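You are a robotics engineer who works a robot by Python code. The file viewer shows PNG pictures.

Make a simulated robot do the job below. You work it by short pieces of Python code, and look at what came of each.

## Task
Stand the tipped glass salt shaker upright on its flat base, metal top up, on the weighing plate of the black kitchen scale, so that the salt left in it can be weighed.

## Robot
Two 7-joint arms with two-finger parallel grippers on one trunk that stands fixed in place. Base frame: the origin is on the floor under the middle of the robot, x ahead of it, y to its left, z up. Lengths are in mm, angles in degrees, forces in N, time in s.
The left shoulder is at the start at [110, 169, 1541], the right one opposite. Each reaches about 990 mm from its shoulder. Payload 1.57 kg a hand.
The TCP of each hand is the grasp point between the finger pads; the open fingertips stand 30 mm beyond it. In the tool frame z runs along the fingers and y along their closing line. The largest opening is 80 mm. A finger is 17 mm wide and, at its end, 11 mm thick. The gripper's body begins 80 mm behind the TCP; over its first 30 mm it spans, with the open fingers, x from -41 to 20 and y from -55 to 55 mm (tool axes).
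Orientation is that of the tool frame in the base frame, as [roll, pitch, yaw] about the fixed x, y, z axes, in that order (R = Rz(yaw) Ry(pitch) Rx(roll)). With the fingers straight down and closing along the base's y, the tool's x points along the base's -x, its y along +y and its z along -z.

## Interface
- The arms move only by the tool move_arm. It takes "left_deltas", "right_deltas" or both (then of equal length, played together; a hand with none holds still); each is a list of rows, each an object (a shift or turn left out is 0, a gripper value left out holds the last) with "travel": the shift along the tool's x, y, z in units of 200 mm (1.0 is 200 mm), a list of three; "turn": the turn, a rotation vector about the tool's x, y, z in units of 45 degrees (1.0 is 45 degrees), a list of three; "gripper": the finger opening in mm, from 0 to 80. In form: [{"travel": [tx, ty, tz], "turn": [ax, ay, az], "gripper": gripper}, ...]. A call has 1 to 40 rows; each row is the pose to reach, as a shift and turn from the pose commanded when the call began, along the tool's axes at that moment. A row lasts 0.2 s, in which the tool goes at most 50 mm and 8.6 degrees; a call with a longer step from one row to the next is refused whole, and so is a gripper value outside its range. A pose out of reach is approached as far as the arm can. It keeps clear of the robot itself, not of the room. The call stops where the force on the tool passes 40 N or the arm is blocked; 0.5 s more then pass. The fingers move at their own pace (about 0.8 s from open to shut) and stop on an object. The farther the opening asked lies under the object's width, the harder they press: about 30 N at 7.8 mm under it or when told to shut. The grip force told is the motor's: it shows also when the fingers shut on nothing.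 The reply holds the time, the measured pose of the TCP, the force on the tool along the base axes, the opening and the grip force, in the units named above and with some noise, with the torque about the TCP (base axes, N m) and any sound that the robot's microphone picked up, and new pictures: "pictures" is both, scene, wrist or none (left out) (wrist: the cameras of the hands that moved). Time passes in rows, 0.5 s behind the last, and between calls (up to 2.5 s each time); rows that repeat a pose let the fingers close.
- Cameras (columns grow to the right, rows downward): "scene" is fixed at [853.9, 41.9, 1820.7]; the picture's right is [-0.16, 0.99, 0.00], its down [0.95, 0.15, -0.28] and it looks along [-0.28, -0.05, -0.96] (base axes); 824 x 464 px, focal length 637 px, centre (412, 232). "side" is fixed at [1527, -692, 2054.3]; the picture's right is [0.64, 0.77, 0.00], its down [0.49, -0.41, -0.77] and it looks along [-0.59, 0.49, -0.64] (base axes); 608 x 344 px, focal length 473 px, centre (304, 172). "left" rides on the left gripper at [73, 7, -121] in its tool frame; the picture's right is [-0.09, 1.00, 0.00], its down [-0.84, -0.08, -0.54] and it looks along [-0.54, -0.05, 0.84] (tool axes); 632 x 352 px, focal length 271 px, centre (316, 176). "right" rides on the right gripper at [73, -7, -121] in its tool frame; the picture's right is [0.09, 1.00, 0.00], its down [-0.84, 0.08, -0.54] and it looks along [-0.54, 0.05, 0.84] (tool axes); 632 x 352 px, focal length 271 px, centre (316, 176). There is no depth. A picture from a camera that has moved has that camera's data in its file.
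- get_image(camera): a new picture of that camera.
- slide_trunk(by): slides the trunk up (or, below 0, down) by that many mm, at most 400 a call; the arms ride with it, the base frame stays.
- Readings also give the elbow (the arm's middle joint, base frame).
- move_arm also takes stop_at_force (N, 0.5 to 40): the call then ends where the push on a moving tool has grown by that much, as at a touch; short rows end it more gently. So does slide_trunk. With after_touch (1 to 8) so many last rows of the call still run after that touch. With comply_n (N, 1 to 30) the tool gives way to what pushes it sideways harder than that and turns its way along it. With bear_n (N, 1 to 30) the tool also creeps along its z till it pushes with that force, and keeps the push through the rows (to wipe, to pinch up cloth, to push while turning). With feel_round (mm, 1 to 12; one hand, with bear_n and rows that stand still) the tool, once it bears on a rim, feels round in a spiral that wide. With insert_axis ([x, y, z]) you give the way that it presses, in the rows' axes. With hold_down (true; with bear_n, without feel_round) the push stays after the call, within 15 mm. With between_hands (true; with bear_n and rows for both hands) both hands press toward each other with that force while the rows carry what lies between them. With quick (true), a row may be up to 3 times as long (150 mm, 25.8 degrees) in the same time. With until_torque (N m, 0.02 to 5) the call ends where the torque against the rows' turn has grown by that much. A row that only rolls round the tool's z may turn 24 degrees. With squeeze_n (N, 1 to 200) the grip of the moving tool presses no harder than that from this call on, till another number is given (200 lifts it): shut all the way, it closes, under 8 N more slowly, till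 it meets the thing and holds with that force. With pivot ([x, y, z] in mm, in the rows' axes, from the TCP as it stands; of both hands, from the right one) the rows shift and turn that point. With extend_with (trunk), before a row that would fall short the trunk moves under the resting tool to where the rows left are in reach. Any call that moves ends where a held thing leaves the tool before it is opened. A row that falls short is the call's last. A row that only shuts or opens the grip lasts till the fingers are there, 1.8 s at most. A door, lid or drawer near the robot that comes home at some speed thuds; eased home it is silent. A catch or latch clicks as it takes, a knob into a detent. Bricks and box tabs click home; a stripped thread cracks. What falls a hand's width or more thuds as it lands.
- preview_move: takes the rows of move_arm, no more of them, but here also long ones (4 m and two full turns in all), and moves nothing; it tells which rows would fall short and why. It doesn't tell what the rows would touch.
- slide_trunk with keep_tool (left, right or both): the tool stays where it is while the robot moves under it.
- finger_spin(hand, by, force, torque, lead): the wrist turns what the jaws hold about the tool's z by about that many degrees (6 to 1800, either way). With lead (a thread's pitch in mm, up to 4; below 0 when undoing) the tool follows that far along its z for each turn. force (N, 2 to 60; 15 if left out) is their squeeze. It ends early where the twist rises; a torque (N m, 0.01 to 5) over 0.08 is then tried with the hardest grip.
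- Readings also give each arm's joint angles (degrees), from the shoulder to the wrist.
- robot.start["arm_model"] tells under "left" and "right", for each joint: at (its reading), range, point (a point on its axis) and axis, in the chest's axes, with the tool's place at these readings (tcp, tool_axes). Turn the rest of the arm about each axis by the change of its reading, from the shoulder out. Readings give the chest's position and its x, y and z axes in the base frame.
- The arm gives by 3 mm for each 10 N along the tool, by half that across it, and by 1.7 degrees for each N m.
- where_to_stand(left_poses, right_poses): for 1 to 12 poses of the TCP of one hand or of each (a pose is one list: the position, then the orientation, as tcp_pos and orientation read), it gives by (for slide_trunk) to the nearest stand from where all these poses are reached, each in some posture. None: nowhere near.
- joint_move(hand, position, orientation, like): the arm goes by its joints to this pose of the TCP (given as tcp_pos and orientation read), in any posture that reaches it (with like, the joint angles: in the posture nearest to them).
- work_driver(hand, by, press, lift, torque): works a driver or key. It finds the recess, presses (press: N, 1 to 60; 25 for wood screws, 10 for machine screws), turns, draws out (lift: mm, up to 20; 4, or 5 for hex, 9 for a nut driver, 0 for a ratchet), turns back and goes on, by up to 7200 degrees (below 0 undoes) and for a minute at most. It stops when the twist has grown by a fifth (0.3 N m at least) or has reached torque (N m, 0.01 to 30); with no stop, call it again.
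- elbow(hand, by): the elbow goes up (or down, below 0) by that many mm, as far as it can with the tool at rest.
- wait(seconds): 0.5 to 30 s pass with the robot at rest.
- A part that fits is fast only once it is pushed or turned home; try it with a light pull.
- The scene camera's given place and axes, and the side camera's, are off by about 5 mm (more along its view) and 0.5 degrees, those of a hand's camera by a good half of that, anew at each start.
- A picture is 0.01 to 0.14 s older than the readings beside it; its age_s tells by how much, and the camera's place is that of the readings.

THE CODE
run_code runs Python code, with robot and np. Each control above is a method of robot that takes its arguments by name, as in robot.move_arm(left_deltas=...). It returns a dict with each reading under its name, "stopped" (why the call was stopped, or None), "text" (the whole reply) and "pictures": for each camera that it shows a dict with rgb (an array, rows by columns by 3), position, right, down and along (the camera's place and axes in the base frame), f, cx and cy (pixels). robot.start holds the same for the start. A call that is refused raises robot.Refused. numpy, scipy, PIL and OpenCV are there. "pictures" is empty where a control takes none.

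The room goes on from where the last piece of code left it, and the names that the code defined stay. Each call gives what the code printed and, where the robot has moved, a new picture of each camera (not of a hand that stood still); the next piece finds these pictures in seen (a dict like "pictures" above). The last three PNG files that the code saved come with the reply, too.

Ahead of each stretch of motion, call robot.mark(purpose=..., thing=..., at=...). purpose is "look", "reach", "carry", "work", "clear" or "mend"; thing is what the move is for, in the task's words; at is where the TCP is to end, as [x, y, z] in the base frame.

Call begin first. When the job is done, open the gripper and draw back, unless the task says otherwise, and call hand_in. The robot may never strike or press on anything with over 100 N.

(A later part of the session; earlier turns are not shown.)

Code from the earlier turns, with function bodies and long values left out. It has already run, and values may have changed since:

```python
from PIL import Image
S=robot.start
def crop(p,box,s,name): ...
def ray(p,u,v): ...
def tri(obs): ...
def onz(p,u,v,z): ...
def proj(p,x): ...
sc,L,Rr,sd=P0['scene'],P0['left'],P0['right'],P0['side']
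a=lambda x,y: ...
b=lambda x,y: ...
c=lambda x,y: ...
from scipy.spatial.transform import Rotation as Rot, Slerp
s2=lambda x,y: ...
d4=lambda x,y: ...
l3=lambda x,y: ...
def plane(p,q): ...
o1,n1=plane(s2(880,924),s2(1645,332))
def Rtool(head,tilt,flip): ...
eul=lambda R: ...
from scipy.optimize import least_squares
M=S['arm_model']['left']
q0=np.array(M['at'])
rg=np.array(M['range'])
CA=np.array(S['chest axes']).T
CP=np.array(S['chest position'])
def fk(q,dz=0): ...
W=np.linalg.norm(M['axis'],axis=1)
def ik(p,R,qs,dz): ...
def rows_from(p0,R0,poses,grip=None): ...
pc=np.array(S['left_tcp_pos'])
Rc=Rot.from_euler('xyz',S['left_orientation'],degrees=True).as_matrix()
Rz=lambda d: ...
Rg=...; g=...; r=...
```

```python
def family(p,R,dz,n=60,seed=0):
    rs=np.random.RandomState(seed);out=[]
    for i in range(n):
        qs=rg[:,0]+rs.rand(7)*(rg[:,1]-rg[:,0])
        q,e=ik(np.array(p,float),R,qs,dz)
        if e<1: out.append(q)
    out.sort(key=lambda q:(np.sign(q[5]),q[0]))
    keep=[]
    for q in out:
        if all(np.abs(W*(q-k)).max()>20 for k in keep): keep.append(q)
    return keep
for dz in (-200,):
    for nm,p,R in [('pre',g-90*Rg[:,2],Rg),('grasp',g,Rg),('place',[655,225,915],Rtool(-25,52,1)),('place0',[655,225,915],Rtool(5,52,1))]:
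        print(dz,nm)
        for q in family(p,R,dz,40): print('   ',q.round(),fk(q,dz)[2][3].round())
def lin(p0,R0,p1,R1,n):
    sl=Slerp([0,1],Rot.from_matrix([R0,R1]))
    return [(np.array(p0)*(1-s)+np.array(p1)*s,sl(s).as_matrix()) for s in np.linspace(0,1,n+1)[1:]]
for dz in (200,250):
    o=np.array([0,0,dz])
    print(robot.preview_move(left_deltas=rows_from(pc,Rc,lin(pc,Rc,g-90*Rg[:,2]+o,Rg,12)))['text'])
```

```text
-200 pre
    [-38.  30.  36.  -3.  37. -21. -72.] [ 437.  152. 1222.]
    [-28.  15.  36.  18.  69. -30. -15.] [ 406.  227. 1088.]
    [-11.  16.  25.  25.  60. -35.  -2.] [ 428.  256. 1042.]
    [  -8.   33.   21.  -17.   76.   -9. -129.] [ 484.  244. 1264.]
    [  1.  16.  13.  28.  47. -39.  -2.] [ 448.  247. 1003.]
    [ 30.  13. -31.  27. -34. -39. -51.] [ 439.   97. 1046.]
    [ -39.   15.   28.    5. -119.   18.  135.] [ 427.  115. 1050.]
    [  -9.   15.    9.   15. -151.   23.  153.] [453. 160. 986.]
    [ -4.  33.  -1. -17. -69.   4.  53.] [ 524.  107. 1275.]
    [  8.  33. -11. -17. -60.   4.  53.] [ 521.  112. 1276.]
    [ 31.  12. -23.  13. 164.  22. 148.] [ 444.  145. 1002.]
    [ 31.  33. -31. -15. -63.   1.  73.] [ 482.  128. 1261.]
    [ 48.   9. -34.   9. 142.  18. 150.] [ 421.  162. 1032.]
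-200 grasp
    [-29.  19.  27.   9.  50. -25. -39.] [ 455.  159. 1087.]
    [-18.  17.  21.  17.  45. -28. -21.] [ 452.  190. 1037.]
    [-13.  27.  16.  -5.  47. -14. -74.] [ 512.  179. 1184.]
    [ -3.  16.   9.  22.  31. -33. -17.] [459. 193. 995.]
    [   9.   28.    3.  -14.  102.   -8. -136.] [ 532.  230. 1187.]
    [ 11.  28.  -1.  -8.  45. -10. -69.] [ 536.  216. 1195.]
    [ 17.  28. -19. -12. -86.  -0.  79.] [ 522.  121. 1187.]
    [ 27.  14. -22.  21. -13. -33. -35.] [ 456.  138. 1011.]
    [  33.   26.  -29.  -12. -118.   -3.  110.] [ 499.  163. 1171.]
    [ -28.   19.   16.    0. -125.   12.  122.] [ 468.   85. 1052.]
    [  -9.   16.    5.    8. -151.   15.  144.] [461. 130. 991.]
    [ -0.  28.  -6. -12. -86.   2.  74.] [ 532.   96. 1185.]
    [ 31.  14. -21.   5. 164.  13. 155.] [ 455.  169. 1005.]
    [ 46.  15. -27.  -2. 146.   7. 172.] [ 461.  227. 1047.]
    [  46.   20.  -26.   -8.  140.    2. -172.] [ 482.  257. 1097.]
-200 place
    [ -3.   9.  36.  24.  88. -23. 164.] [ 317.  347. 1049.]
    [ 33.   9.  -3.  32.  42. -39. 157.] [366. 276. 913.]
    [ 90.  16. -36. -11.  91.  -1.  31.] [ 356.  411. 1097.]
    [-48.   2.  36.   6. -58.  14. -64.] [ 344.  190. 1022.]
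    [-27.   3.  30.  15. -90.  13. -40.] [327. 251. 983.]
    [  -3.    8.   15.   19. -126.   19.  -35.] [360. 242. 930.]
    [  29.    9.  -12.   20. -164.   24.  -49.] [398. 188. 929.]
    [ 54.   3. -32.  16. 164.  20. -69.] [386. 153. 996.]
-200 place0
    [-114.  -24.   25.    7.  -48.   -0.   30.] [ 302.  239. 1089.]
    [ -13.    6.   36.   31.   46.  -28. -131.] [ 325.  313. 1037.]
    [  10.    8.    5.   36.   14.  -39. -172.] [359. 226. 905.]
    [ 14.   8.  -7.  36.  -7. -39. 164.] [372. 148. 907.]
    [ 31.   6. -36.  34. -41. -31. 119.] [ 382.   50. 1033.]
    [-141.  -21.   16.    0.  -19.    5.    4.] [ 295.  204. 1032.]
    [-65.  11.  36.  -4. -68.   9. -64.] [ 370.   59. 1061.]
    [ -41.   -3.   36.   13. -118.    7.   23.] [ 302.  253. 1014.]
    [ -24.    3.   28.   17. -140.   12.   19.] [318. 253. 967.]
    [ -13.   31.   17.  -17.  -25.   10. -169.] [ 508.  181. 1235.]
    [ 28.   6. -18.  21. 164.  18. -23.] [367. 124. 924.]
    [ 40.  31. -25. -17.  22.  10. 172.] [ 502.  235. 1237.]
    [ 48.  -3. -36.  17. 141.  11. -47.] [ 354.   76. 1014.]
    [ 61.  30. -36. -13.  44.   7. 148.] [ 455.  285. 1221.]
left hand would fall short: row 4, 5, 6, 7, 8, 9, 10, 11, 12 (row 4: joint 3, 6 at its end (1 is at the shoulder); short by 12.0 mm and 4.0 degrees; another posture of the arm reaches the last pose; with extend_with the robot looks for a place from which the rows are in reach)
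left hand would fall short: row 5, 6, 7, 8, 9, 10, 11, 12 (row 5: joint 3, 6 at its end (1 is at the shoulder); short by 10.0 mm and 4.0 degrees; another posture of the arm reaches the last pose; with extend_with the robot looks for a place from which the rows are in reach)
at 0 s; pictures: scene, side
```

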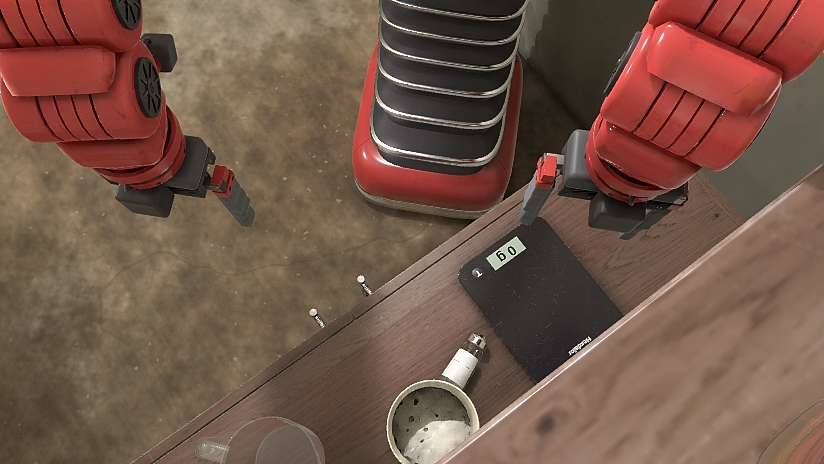

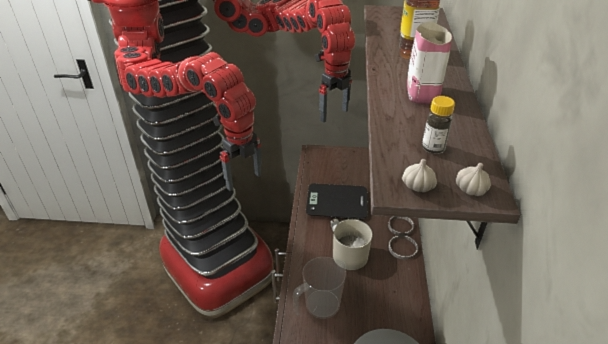

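```python
def bez(P,s):
    P=[np.array(p,float) for p in P]
    while len(P)>1: P=[P[i]*(1-s)+P[i+1]*s for i in range(len(P)-1)]
    return P[0]
sm=lambda s:(lambda x:x*x*(3-2*x))(np.clip(s,0,1))
def plan(dz,t,hp,hg=-25):
    Rg=Rtool(hg,t,0);C=np.array([763,108,871.]);g=C-18*Rg[:,2]
    h=np.array([np.cos(np.radians(hg)),np.sin(np.radians(hg)),0])
    pre=g+[0,0,75]-8*h
    p0=pc-[0,0,dz];sl=Slerp([0,1],Rot.from_matrix([Rc,Rg]))
    A=[(bez([p0,(p0+pre)/2+[12,0,5],pre],s),sl(s).as_matrix()) for s in np.linspace(0,1,9)[1:]]
    B=lin(pre,Rg,g,Rg,3)
    Rp=Rtool(hp,90-t,1);sl=Slerp([0,1],Rot.from_matrix([Rg,Rp]))
    Cp=np.array([655,222,874+36.]);pp=Cp-18*Rp[:,2]
    D=[(bez([g,g+[0,0,70]-20*h,pp+[20,-20,60],pp+[0,0,25]],s),sl(sm((s-.1)/.9)).as_matrix()) for s in np.linspace(0,1,15)[1:]]
    E=[(pp,Rp),(pp-40*Rp[:,2],Rp),(pp-100*Rp[:,2],Rp)]
    return A+B+D+E
for dz in (150,175,200,230):
  for t in (35,42):
    for hp in (60,80,-70):
        ps=plan(dz,t,hp)
        r=robot.preview_move(left_deltas=rows_from(pc,Rc,[(p+[0,0,dz],R) for p,R in ps]))
        q=q0.copy();em=0;qs=[]
        for p,R in ps:
            q,e=ik(p,R,q,-dz);em=max(em,e);qs.append(q)
        print(dz,t,hp,r['text'][:170]);print('     ',round(em,1),qs[10].round(),qs[-3].round(),fk(qs[-3],-dz)[2][3].round())
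```

```text
150 35 60 every row is in reach
      0.0 [ 41.  21. -28.   3. -13. -17. -15.] [ 26.  24. -34. -11. -71. -27. -37.] [ 469.   81. 1210.]
150 35 80 every row is in reach
      0.0 [ 41.  21. -28.   3. -13. -17. -15.] [ 13.  23. -24.  -4. -62. -32. -49.] [ 491.   59. 1181.]
150 35 -70 every row is in reach
      0.0 [ 41.  21. -28.   3. -13. -17. -15.] [ 62.  21. -18.   1.  40. -28.  74.] [ 426.  414. 1142.]
150 42 60 every row is in reach
      0.0 [ 43.  22. -28.   0. -10. -12. -17.] [ 28.  26. -35. -10. -63. -25. -43.] [ 471.   90. 1230.]
150 42 80 every row is in reach
      0.0 [ 43.  22. -28.   0. -10. -12. -17.] [ 16.  25. -25.  -5. -54. -30. -51.] [ 497.   75. 1206.]
150 42 -70 every row is in reach
      0.0 [ 43.  22. -28.   0. -10. -12. -17.] [ 55.  25. -16.  -3.  41. -25.  70.] [ 452.  407. 1190.]
175 35 60 every row is in reach
      0.0 [ 43.  23. -30.   2. -12. -18. -12.] [ 25.  26. -35. -11. -65. -26. -37.] [ 466.   71. 1210.]
175 35 80 every row is in reach
      0.0 [ 43.  23. -30.   2. -12. -18. -12.] [ 16.  25. -26.  -5. -59. -32. -50.] [ 490.   63. 1179.]
175 35 -70 every row is in reach
      0.0 [ 43.  23. -30.   2. -12. -18. -12.] [ 64.  23. -20.  -0.  42. -27.  75.] [ 427.  420. 1143.]
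175 42 60 every row is in reach
      0.0 [ 44.  23. -29.  -1.  -8. -12. -14.] [ 27.  28. -35. -11. -56. -24. -45.] [ 467.   82. 1228.]
175 42 80 every row is in reach
      0.0 [ 44.  23. -29.  -1.  -8. -12. -14.] [ 19.  26. -27.  -5. -50. -30. -52.] [ 494.   78. 1203.]
175 42 -70 every row is in reach
      0.0 [ 44.  23. -29.  -1.  -8. -12. -14.] [ 56.  26. -16.  -4.  44. -25.  70.] [ 454.  408. 1192.]
200 35 60 every row is in reach
      0.0 [ 45.  24. -31.   2. -10. -18. -10.] [ 24.  28. -35. -12. -59. -25. -39.] [ 461.   62. 1208.]
200 35 80 every row is in reach
      0.0 [ 45.  24. -31.   2. -10. -18. -10.] [ 18.  26. -28.  -5. -55. -33. -51.] [ 487.   67. 1176.]
200 35 -70 every row is in reach
      0.0 [ 45.  24. -31.   2. -10. -18. -10.] [ 65.  25. -21.  -1.  45. -27.  75.] [ 429.  423. 1145.]
200 42 60 every row is in reach
      0.0 [ 45.  25. -31.  -1.  -4. -12. -12.] [ 27.  30. -36. -11. -49. -24. -48.] [ 462.   76. 1225.]
200 42 80 every row is in reach
      0.0 [ 45.  25. -31.  -1.  -4. -12. -12.] [ 21.  28. -29.  -5. -47. -31. -53.] [ 490.   81. 1199.]
200 42 -70 every row is in reach
      0.0 [ 45.  25. -31.  -1.  -4. -12. -12.] [ 56.  28. -16.  -6.  47. -24.  69.] [ 455.  408. 1194.]
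230 35 60 every row is in reach
      0.0 [ 46.  26. -32.   1.  -5. -19.  -9.] [ 24.  31. -36. -12. -51. -25. -43.] [ 453.   54. 1203.]
230 35 80 every row is in reach
      0.0 [ 46.  26. -32.   1.  -5. -19.  -9.] [ 21.  28. -30.  -5. -51. -33. -53.] [ 482.   70. 1169.]
230 35 -70 every row is in reach
      0.0 [ 46.  26. -32.   1.  -5. -19.  -9.] [ 65.  27. -21.  -3.  50. -26.  74.] [ 431.  425. 1148.]
230 42 60 every row is in reach
      2.7 [ 46.  28. -31.  -2.   2. -12. -12.] [ 27.  33. -36. -11. -41. -23. -53.] [ 454.   69. 1219.]
230 42 80 left hand would fall short: row 24, 25, 27, 28 (row 24: joint 2, 3 at its end (1 is at the shoulder); short by 7.0 mm and 3.0 degrees; another posture of the arm reaches 
      0.0 [ 46.  28. -31.  -2.   2. -12. -12.] [ 23.  30. -30.  -5. -42. -32. -56.] [ 484.   83. 1191.]
230 42 -70 every row is in reach
      0.0 [ 46.  28. -31.  -2.   2. -12. -12.] [ 55.  30. -16.  -7.  51. -25.  67.] [ 457.  404. 1196.]
at 0 s; pictures: scene, side
```

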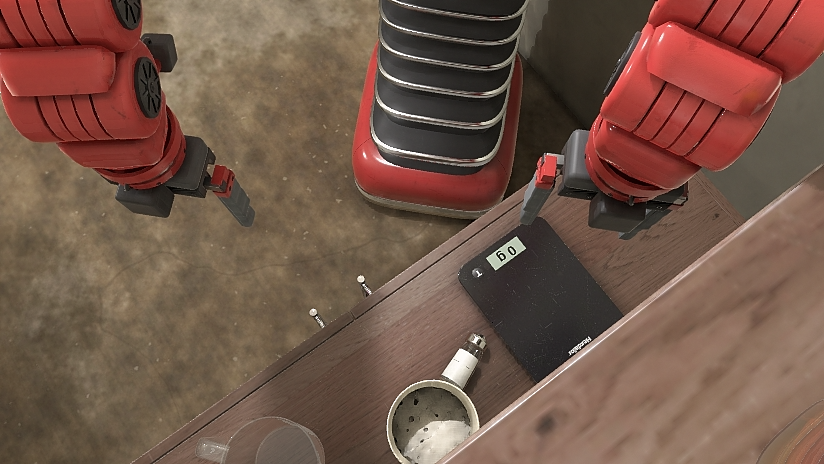

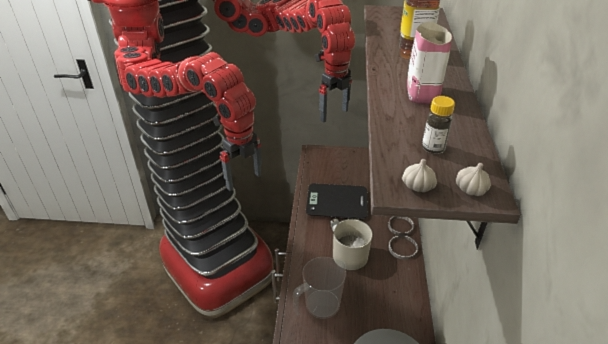

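```python
t=36;hg=-25
ps=plan(170,t,78)
Rg=Rtool(hg,t,0);pre=ps[7][0]+[0,0,8]
robot.mark(purpose='reach',thing='glass salt shaker',at=[float(x) for x in ps[10][0]])
r1=robot.slide_trunk(by=-170);print(r1['text'])
def avg(cam,n=4):
    ps=[robot.get_image(camera=cam)['pictures'][cam] for i in range(n)]
    o=dict(ps[-1]);o['rgb']=np.mean([q['rgb'] for q in ps],0)
    for k in ('position','right','down','along'): o[k]=np.mean([q[k] for q in ps],0)
    return o
P1={c_:avg(c_,2) for c_ in ('left','right')}
def pose(r): return np.array(r['left_tcp_pos'],float),Rot.from_euler('xyz',r['left_orientation'],degrees=True).as_matrix()
p0,R0=pose(r1)
sl=Slerp([0,1],Rot.from_matrix([R0,Rg]))
A=[(bez([p0,(p0+pre)/2+[12,0,5],pre],s),sl(s).as_matrix()) for s in sm(np.linspace(0,1,11)[1:])]
rows=rows_from(p0,R0,A,62)
pv=robot.preview_move(left_deltas=rows);print(pv['text'])
if r1['stopped'] is None and 'every row' in pv['text']:
    r2=robot.move_arm(left_deltas=rows);print(r2['text']);print(pre,eul(Rg))
```

```text
t: 2.7
left_tcp_pos: [654.8, 169.4, 1116.3]
left_orientation: [180.0, -0.1, -180.0]
left_contact_force: [0.3, -0.3, 0.2]
left_moment: [0.01, 0.02, 0.01]
left_finger_gap: 80.1
left_gripper_force: 0.1
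left_joint angles: [47.5, 37.3, -29.2, 4.7, 21.1, -39.6, 19.6]
left_elbow: [467.5, 235.1, 1338.0]
right_tcp_pos: [687.2, -191.7, 1072.7]
right_orientation: [179.9, -0.1, 180.0]
right_contact_force: [-0.3, -0.3, -0.1]
right_moment: [-0.03, 0.01, 0.01]
right_finger_gap: 79.8
right_gripper_force: 0.1
right_joint angles: [37.8, 33.4, -23.2, 5.3, 8.4, -39.2, 12.0]
right_elbow: [497.0, -231.9, 1294.9]
trunk travel left (down, up): [-685.0, 205.0]
chest position: [4.5, -1.0, 1286.0]
chest axes: [[1.0, 0.0, -0.0034], [0.0, 1.0, 0.0], [0.0034, 0.0, 1.0]]
every row is in reach
t: 6.0
left_tcp_pos: [745.0, 115.1, 968.2]
left_orientation: [179.9, 36.0, 155.2]
left_contact_force: [0.2, 0.1, -0.5]
left_moment: [0.01, 0.0, -0.05]
left_finger_gap: 62.2
left_gripper_force: 0.0
left_joint angles: [32.6, 14.4, -30.1, 18.7, -27.1, -31.8, -33.2]
left_elbow: [428.5, 142.2, 1102.3]
right_tcp_pos: [687.4, -192.0, 1072.2]
right_orientation: [179.9, -0.1, 180.0]
right_contact_force: [-0.3, -0.1, -0.3]
right_moment: [-0.02, 0.0, 0.0]
right_finger_gap: 79.8
right_gripper_force: 0.0
right_joint angles: [37.6, 33.4, -23.1, 5.3, 8.4, -39.3, 12.0]
right_elbow: [494.0, -231.5, 1294.5]
left joints allow a turn about the tool's z of: [140.0, -200.0]
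trunk travel left (down, up): [-685.0, 205.0]
chest position: [4.9, -1.0, 1284.4]
chest axes: [[1.0, 0.0, -0.0033], [0.0, 1.0, 0.0002], [0.0033, -0.0002, 1.0]]
[746.16067938 115.85230416 968.5623059 ] [180.  36. 155.]
at 6 s; pictures: scene, right, left, side
```

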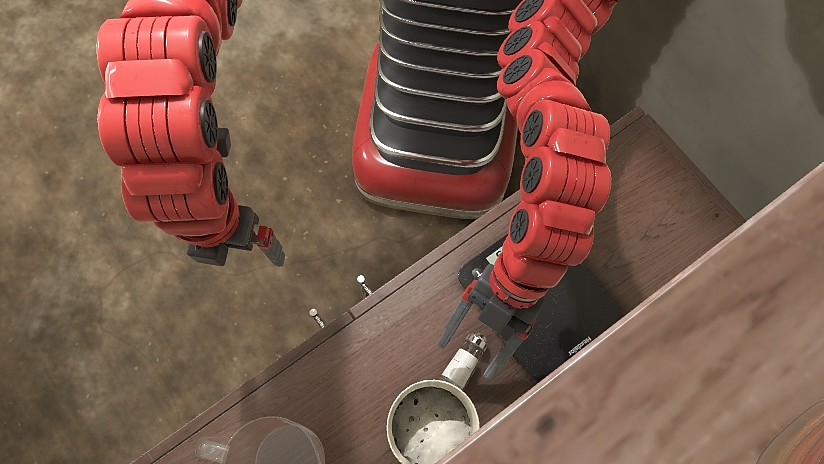

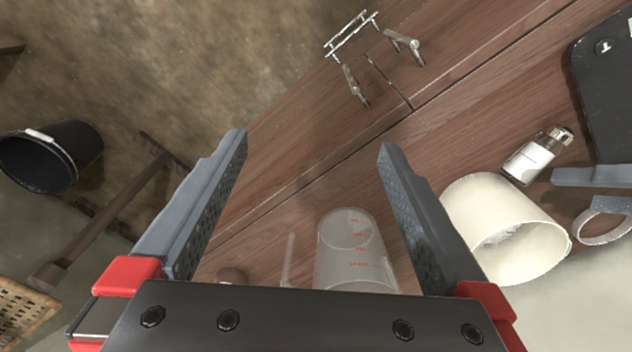

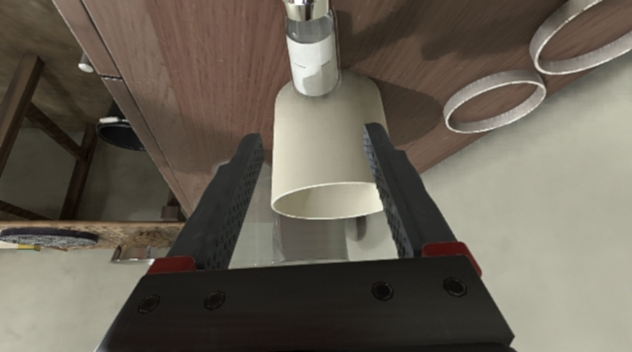

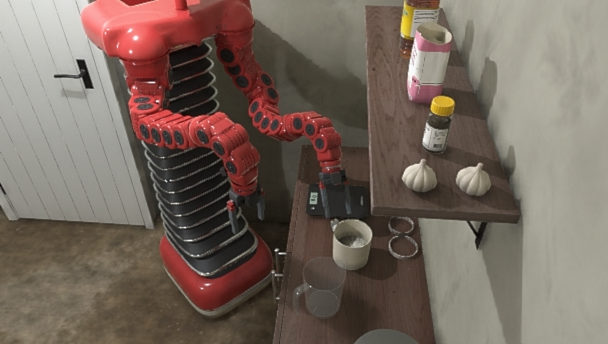

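```python
P2={c_:avg(c_,5) for c_ in ('left','right','scene','side')}
crop(P2['left'],(230,0,410,230),5,'a.png')
crop(P2['right'],(480,100,632,230),8,'b.png')
crop(P2['scene'],(420,290,540,410),8,'c.png')
```

```text
at 6 s; pictures: a.png, b.png, c.png
```

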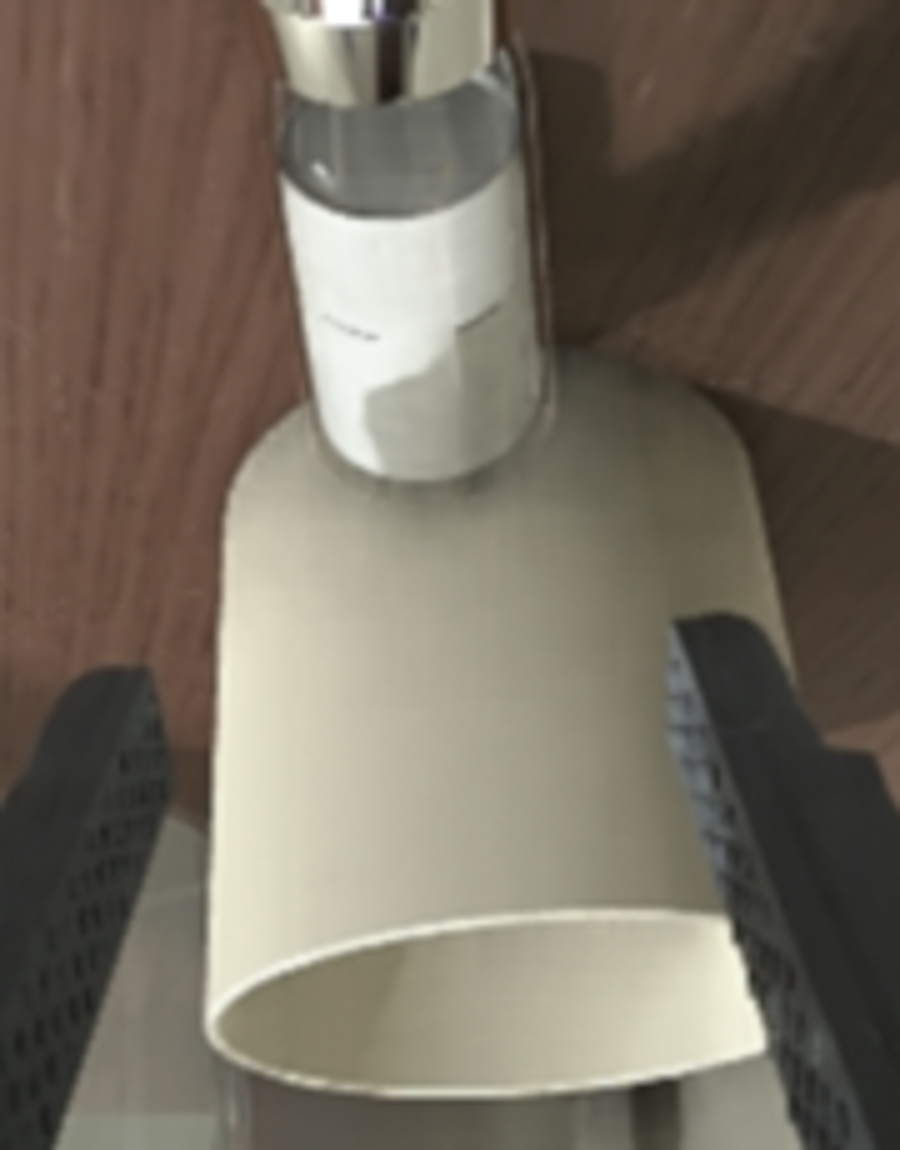

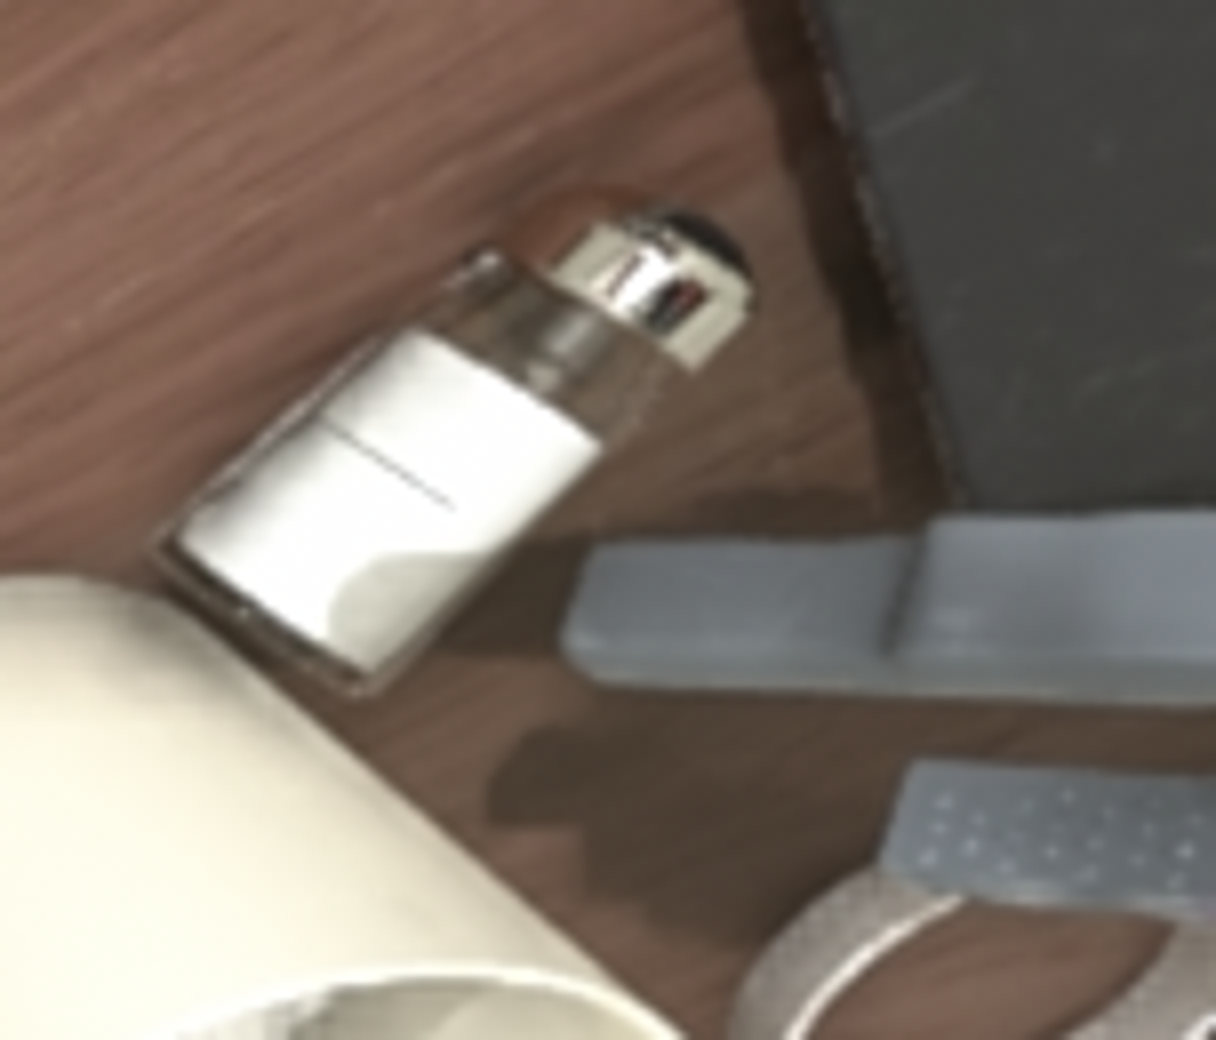

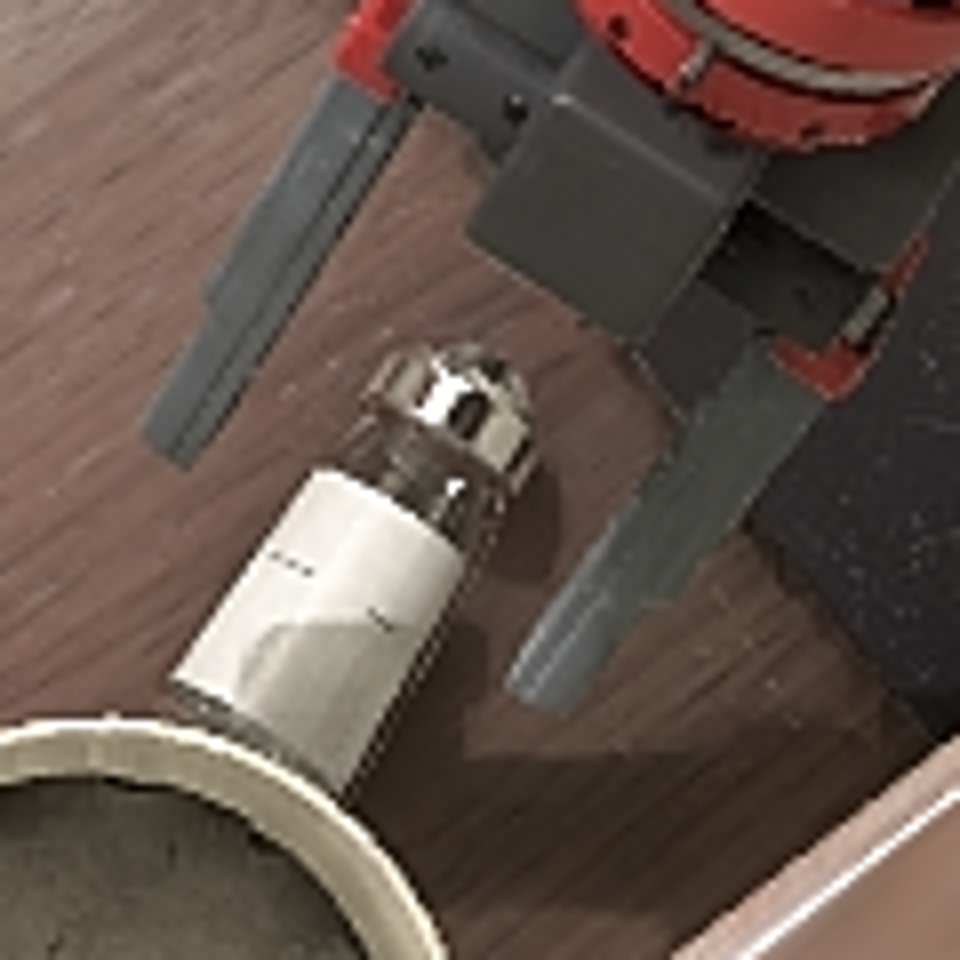

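```python
crop(P1['left'],(150,0,500,300),4,'d.png')
```

```text
at 6 s; pictures: d.png
```

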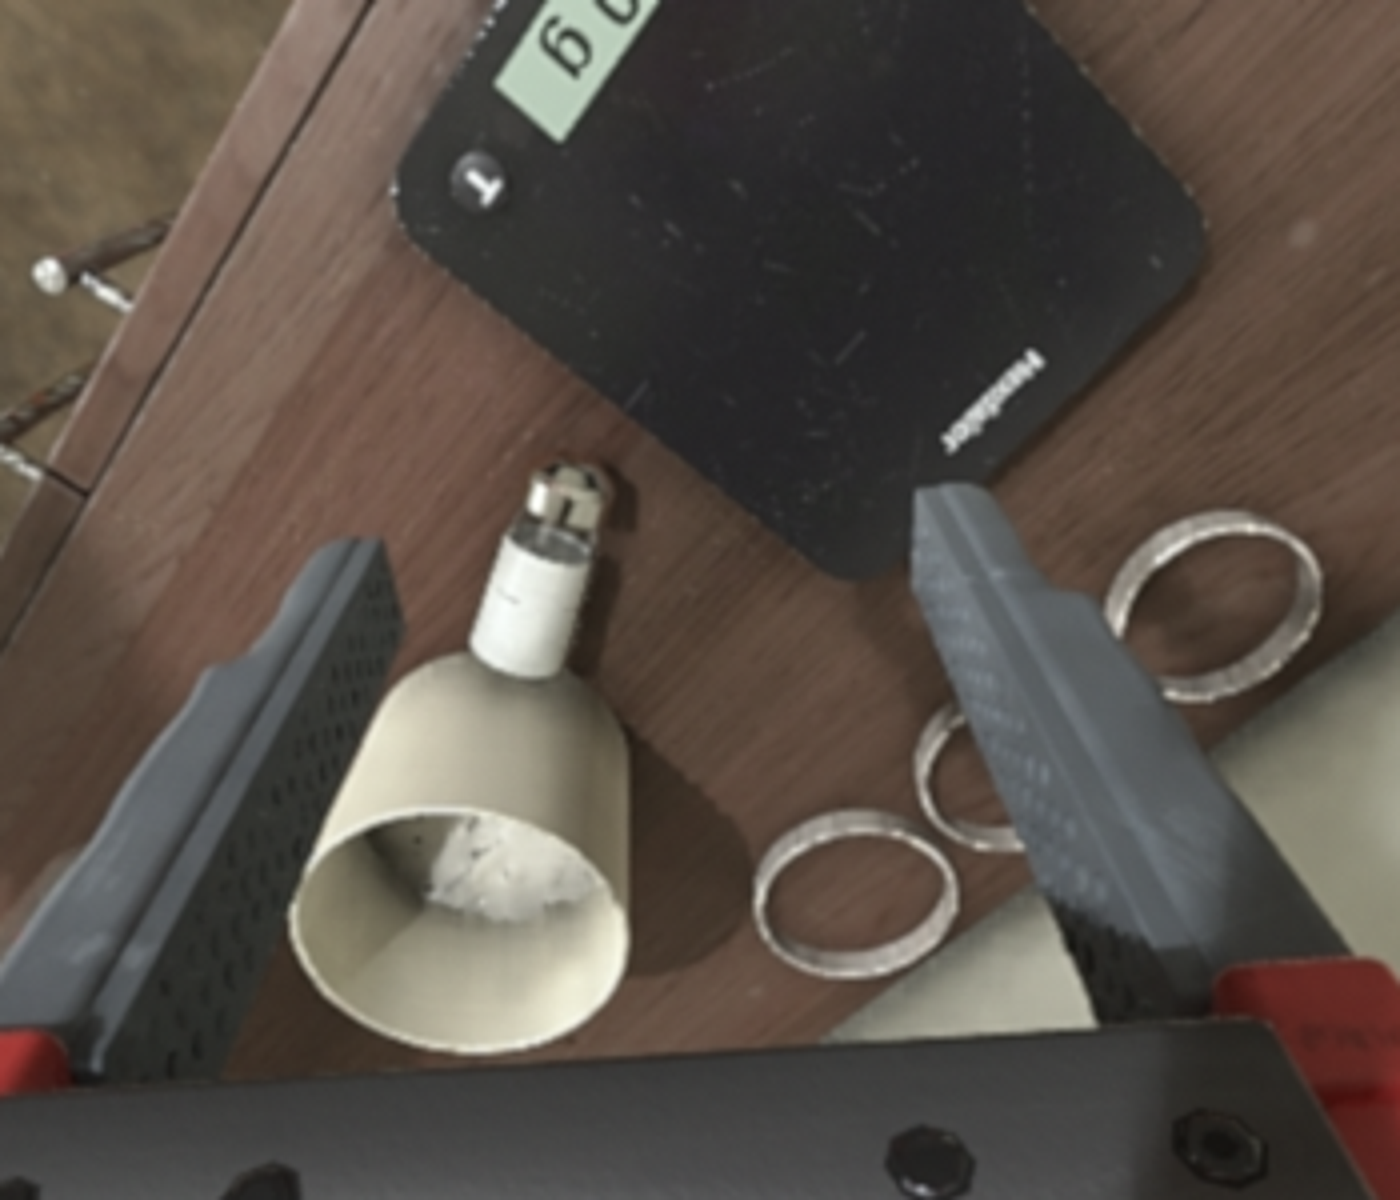

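```python
def cor(p,e):
    B=np.column_stack([p['right'],p['down'],p['along']]);B2=B@Rot.from_rotvec(e[3:],degrees=True).as_matrix()
    return dict(position=np.array(p['position'])+B@e[:3],right=B2[:,0],down=B2[:,1],along=B2[:,2],f=p['f'],cx=p['cx'],cy=p['cy'],rgb=p['rgb'])
V={'L2':('left',P2['left'],230,0,5),'L1':('left',P1['left'],150,0,4),'L0':('left',L,230,60,7),'L0b':('left',L,100,0,3),
   'R2':('right',P2['right'],480,100,8),'R0':('right',Rr,390,70,7),'R2f':('right',P2['right'],0,0,1),'R0f':('right',Rr,0,0,1),'L2f':('left',P2['left'],0,0,1),
   'S':('scene',sc,420,290,8),'S2':('scene',sc,0,0,2),'D':('side',sd,200,0,4)}
top={'L2':[(283,175),(320,205),(380,219),(440,207),(490,182),(520,150)],'R2':[(410,328),(510,380),(603,444)],'S':[(318,470),(390,495),(465,555)],'L1':[(507,537),(545,560),(590,558)],'R0':[(568,222),(672,288)],'L0':[(402,275),(450,302),(508,312)]}
bot={'L2':[(322,420),(350,462),(385,477),(420,481),(470,469),(510,442),(537,395)],'R2':[(180,542),(270,612),(372,674)],'S':[(172,678),(250,715),(340,790)],'L1':[(471,640),(510,675),(560,668)],'R0':[(434,370),(545,444)],'L0':[(352,425),(405,464),(470,460)]}
sil={'L2':[(285,200),(300,300),(315,400),(523,170),(530,280),(537,380)],'R2':[(410,328),(180,542),(603,444),(372,674)],'S':[(318,470),(465,555),(172,678),(340,790)],'L1':[(488,585),(577,615)]}
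p2,R2=pose(r2);p1,R1=pose(r1)
known=[('L2',150,667,p2+R2@[8.5,-31,30]),('L2',174,780,p2+R2@[-8.5,-31,30]),('L2',672,622,p2+R2@[8.5,31,30]),('L2',668,730,p2+R2@[-8.5,31,30]),
('L1',383,539,p1+R1@[8.5,-40,30]),('L1',406,625,p1+R1@[-8.5,-40,30]),('L1',917,489,p1+R1@[8.5,40,30]),('L1',912,575,p1+R1@[-8.5,40,30]),
('R2',597,548,p2+R2@[8.5,-42,30]),('R2',560,640,p2+R2@[-8.5,-42,30]),('R2',912,760,p2+R2@[8.5,31,30]),('R2',880,865,p2+R2@[-8.5,31,30]),
('S',140,438,p2+R2@[-8.5,-42,30]),('S',186,470,p2+R2@[-8.5,-31,30]),('S',505,685,p2+R2@[-8.5,31,30]),('S',555,718,p2+R2@[-8.5,42,30])]
feat={'T':[('S2',956,546),('D',452,833),('L0b',551,96),('L1',478,181),('R2f',603,46.5),('R0f',510,32)],
'logo':[('S2',1160,692),('D',648,803),('L0b',829,219),('L1',993,402),('R0f',574,94)],
'disp':[('S2',992,541),('L0b',595,77),('L1',561,143),('D',468,817)],
'disp2':[('S2',972,516),('L0b',559,42),('L1',494,84),('D',439,815)],
'knob':[('S2',722,557),('L0b',306,155),('L1',49,274),('D',307,1001)],
'seam':[('S2',709,638),('L0b',327,277),('L1',88,494),('R2f',413,110.5),('R0f',386,79),('L2f',122,79)],
'spot':[('L0b',993,126),('L1',1302,234)]}
ci={'left':0,'right':1,'scene':2,'side':3}
def cam(k,x):
    n,p,x0,y0,s=V[k];return cor(p,x[6*ci[n]:6*ci[n]+6]),(lambda u,v:(x0+u/s,y0+v/s))
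th=np.linspace(0,2*np.pi,721)
def res(x):
    C={k:cam(k,x) for k in V};o=[]
    for n,i in ci.items():
        k=0.6 if i<2 else 1
        o+=list(x[6*i:6*i+3]/(k*np.array([4,4,7])))+list(x[6*i+3:6*i+6]/(k*.45))
    c0=x[24:27];hd=np.radians(x[27]);r,l=x[28:30];h=np.array([np.cos(hd),np.sin(hd),0]);y=np.array([-h[1],h[0],0])
    for D,sg in ((top,-1),(bot,1)):
        ring=c0+sg*l/2*h+r*(np.outer(np.cos(th),y)+np.outer(np.sin(th),[0,0,1]))
        for k,pts in D.items():
            uv=proj(C[k][0],ring)
            for q in pts:
                d=uv-C[k][1](*q);j=np.argmin((d**2).sum(1)[:-1]);tg=uv[j+1]-uv[j];tg/=np.linalg.norm(tg)
                o.append((d[j,0]*tg[1]-d[j,1]*tg[0])/.6)
    for k,pts in sil.items():
        for q in pts:
            oo,d=ray(C[k][0],*C[k][1](*q));n=np.cross(d,h);n/=np.linalg.norm(n)
            o.append((abs((c0-oo)@n)-r)*C[k][0]['f']/np.linalg.norm(c0-oo)/.6)
    for k,u,v,X in known: o+=list((proj(C[k][0],X)-C[k][1](u,v))/(2 if k[0]=='L' else 1.2))
    for j,(n,ob) in enumerate(feat.items()):
        for k,u,v in ob: o+=list((proj(C[k][0],x[30+3*j:33+3*j])-C[k][1](u,v))/.8)
    return np.array(o)
x0=np.r_[np.zeros(24),769,105,871,-25,17,48]
for n,ob in feat.items(): x0=np.r_[x0,tri([(V[k][1],V[k][2]+u/V[k][4],V[k][3]+v/V[k][4]) for k,u,v in ob])[0]]
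F=least_squares(res,x0,loss='soft_l1',diff_step=None,x_scale=1.0)
X=F.x;sdv=np.sqrt(np.diag(np.linalg.inv(F.jac.T@F.jac)))
np.set_printoptions(suppress=True,linewidth=150)
print(X[:24].reshape(4,6).round(2));print(X[24:30].round(1),sdv[24:30].round(1));print(dict(zip(feat,X[30:].reshape(-1,3).round(1).tolist())));print(F.fun.round(1))
```

```text
[[ 1.88  1.53  0.07 -0.08 -0.36  0.  ]
 [-0.63 -1.93  1.61  0.31  0.08 -0.21]
 [ 0.71 -0.08  1.43 -0.04  0.41 -0.19]
 [ 0.44  0.54  0.67 -0.21  0.14 -0.05]]
[767.7 108.5 868.9 -24.4  17.6  50.2] [0.6 0.5 0.8 0.5 0.3 0.5]
{'T': [623.2, 114.7, 869.2], 'logo': [707.8, 278.3, 868.3], 'disp': [615.3, 141.5, 868.7], 'disp2': [597.6, 123.8, 868.1], 'knob': [646.9, -67.2, 800.6], 'seam': [719.8, -59.6, 846.4], 'spot': [667.8, 383.4, 844.3]}
[ 0.8  0.6  0.  -0.3 -1.3  0.  -0.3 -0.8  0.4  1.2  0.3 -0.8  0.2 -0.   0.2 -0.1  0.9 -0.4  0.1  0.1  0.1 -0.5  0.3 -0.1  2.5  1.6  0.7  1.3  0.5
 -0.2  3.1  0.1  0.8  2.2 -2.2 -0.  -0.2  0.1  1.6  2.1  1.1 -0.3 -0.1 -0.4 -1.1 -2.3 -1.8 -1.5 -0.6 -0.2 -0.8  0.2  1.6 -2.7  0.8  1.8  1.1 -0.6
 -0.1 -0.6 -0.5 -0.6 -0.3 -0.2 -0.8 -3.2 -0.9  1.7 -2.4 -1.1  0.5 -0.1 -0.5 -3.   0.9 -2.  -3.   0.4  0.7  0.   0.2 -0.3 -0.6  0.   0.4 -0.9 -0.6
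 -0.4  1.5  0.5 -1.   0.8  0.5  0.6 -0.6  0.7  1.6 -0.3 -1.2 -0.4  1.2  0.2 -0.3  0.1  0.1 -0.5 -0.3  0.4  0.2 -0.5 -0.4  0.2  0.1  0.  -0.1 -0.4
  0.3  0.1  0.8  0.1 -0.4  0.3  0.  -0.5  0.1 -0.1 -0.5 -0.1  0.1 -0.4  0.5  0.7 -0.4 -0.2  0.5  0.   0.3 -0.1  0.3 -0.  -0.4 -0.1 -0.3 -0.1 -0.
  0.4  1.6 -0.3 -0.8  0.3 -0.   0.   0.2 -0.2  0.2 -0.1 -0.4  0.4 -0.   0.8  0.2 -0.2  1.1 -0.5  0.5  0.1  1.1 -0.2  1.2 -1.1 -2.  -0.2  0.9  0.2
 -0.5]
at 6 s; pictures: none, as the robot has not moved
```

```python
from PIL import ImageDraw
def frame(hd,tl):
    hd,tl=np.radians([hd,tl]);h=np.array([np.cos(hd)*np.cos(tl),np.sin(hd)*np.cos(tl),np.sin(tl)]);y=np.array([-np.sin(hd),np.cos(hd),0]);return h,y,np.cross(h,y)
def res2(x):
    C={k:cam(k,x) for k in V};o=[]
    for n,i in ci.items():
        k=0.6 if i<2 else 1
        o+=list(x[6*i:6*i+3]/(k*np.array([4,4,7])))+list(x[6*i+3:6*i+6]/(k*.45))
    c0=x[24:27];r,l=x[28:30];dr,tl=x[-2:];h,y,w=frame(x[27],tl)
    for D,sg in ((top,-1),(bot,1)):
        ring=c0+sg*l/2*h+(r+sg*dr)*(np.outer(np.cos(th),y)+np.outer(np.sin(th),w))
        for k,pts in D.items():
            uv=proj(C[k][0],ring)
            for q in pts:
                d=uv-C[k][1](*q);j=np.argmin((d**2).sum(1)[:-1]);tg=uv[j+1]-uv[j];tg/=np.linalg.norm(tg)
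                o.append((d[j,0]*tg[1]-d[j,1]*tg[0])/.6)
    for k,pts in sil.items():
        for q in pts:
            oo,d=ray(C[k][0],*C[k][1](*q));n=np.cross(d,h);n/=np.linalg.norm(n)
            s_=np.linalg.lstsq(np.column_stack([h,-d]),oo-c0,rcond=None)[0][0]
            o.append((abs((c0-oo)@n)-r-dr*s_/(l/2))*C[k][0]['f']/np.linalg.norm(c0-oo)/.6)
    for k,u,v,X_ in known: o+=list((proj(C[k][0],X_)-C[k][1](u,v))/(3 if k[0]=='L' else 1.2))
    for j,(n,ob) in enumerate(feat.items()):
        for k,u,v in ob: o+=list((proj(C[k][0],x[30+3*j:33+3*j])-C[k][1](u,v))/.8)
    return np.array(o)
F=least_squares(res2,np.r_[X,0.5,0.],loss='soft_l1');X2=F.x;sdv=np.sqrt(np.diag(np.linalg.inv(F.jac.T@F.jac)))
print(X2[:24].reshape(4,6).round(2));print(X2[24:30].round(1),sdv[24:30].round(1),X2[-2:].round(2),sdv[-2:].round(2));print(dict(zip(feat,X2[30:-2].reshape(-1,3).round(1).tolist())));print(F.fun.round(1))
cc=lambda n,p:cor(p,X2[6*ci[n]:6*ci[n]+6])
def overlay(p,box,s,curves,name):
    im=Image.fromarray(np.asarray(p['rgb']).astype(np.uint8)).crop(box);im=im.resize((im.width*s,im.height*s),Image.BICUBIC);d=ImageDraw.Draw(im)
    for cv,col in curves:
        uv=(proj(p,cv)-box[:2])*s;d.line([tuple(q) for q in uv],fill=col,width=1)
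    im.save(name)
c0=X2[24:27];h,y,w=frame(X2[27],X2[-1])
rg_=lambda s,r:c0+s*h+r*(np.outer(np.cos(th),y)+np.outer(np.sin(th),w))
cv=[(rg_(X2[29]/2,X2[28]+X2[-2]),'red'),(rg_(-X2[29]/2,X2[28]-X2[-2]),'red'),(rg_(30,20.5),'cyan'),(rg_(-40,18),'cyan'),(rg_(-54,14),'yellow'),(np.array([c0+40*h,c0-70*h]),'lime')]
overlay(cc('left',P2['left']),(250,0,380,130),7,cv,'a.png');overlay(cc('right',P2['right']),(480,100,632,230),7,cv,'b.png');overlay(cc('scene',P2['scene']),(420,290,540,410),7,cv,'c.png')
```

```text
[[ 1.8   1.29 -1.65 -0.19 -0.33  0.03]
 [-0.6  -1.99  1.52  0.2   0.04 -0.23]
 [ 1.11 -0.34  1.38 -0.06  0.39 -0.12]
 [ 0.42  0.53  0.58 -0.22  0.15 -0.01]]
[768.8 108.  868.5 -24.6  17.2  47.8] [0.6 0.5 0.8 0.4 0.2 0.4] [0.84 3.12] [0.18 0.72]
{'T': [623.5, 114.6, 868.8], 'logo': [708.3, 278.7, 867.5], 'disp': [615.2, 141.6, 868.0], 'disp2': [597.4, 123.8, 867.3], 'knob': [646.9, -67.4, 800.9], 'seam': [719.7, -60.0, 846.8], 'spot': [667.6, 384.0, 845.3]}
[ 0.7  0.5 -0.4 -0.7 -1.2  0.1 -0.2 -0.8  0.4  0.7  0.2 -0.8  0.3 -0.1  0.2 -0.1  0.9 -0.3  0.1  0.1  0.1 -0.5  0.3 -0.  -0.2  0.1 -0.2  0.6 -0.3
 -1.8  0.1  0.6  0.4 -0.1 -0.2 -0.1 -0.7 -0.1  0.7  0.2 -0.3 -0.2  0.1 -0.4  0.4 -0.4 -0.1  0.1  0.9  1.3  0.1  0.1 -0.2 -0.3  0.   0.2  0.3 -0.
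 -0.9 -0.3 -0.6 -0.4  0.1 -1.  -0.7 -0.6 -0.   0.6 -0.1 -0.1  0.  -0.2 -0.6 -0.5  0.1 -0.5 -1.7 -0.1  0.1  0.5  0.7 -0.  -0.3  0.2  0.3 -0.7 -0.2
 -0.5  1.   0.6 -0.6  0.7  0.4  0.2 -0.2  0.3  1.1 -0.1 -1.5 -0.2  0.8  0.4 -0.6  0.2 -0.2 -0.4 -0.3  0.5  0.2 -0.4 -0.4  0.2  0.1 -0.1  0.1 -0.3
  0.3  0.   1.   0.3  0.2  0.3 -0.3 -0.3 -0.4  0.1 -0.2  0.   0.2 -0.6  0.5  0.3 -0.3 -0.   0.1  0.   0.3 -0.2  0.2  0.  -0.2 -0.2 -0.3 -0.1 -0.1
  0.4  1.5 -0.2 -0.7  0.2  0.  -0.1  0.1 -0.3  0.1  0.1 -0.3  0.4 -0.2  0.6  0.  -0.4  0.9 -0.5  0.3  0.1  0.5 -0.1  0.5 -0.3 -0.9 -0.2  0.7  0.1
 -0.5]
at 6 s; pictures: a.png, b.png, c.png
```

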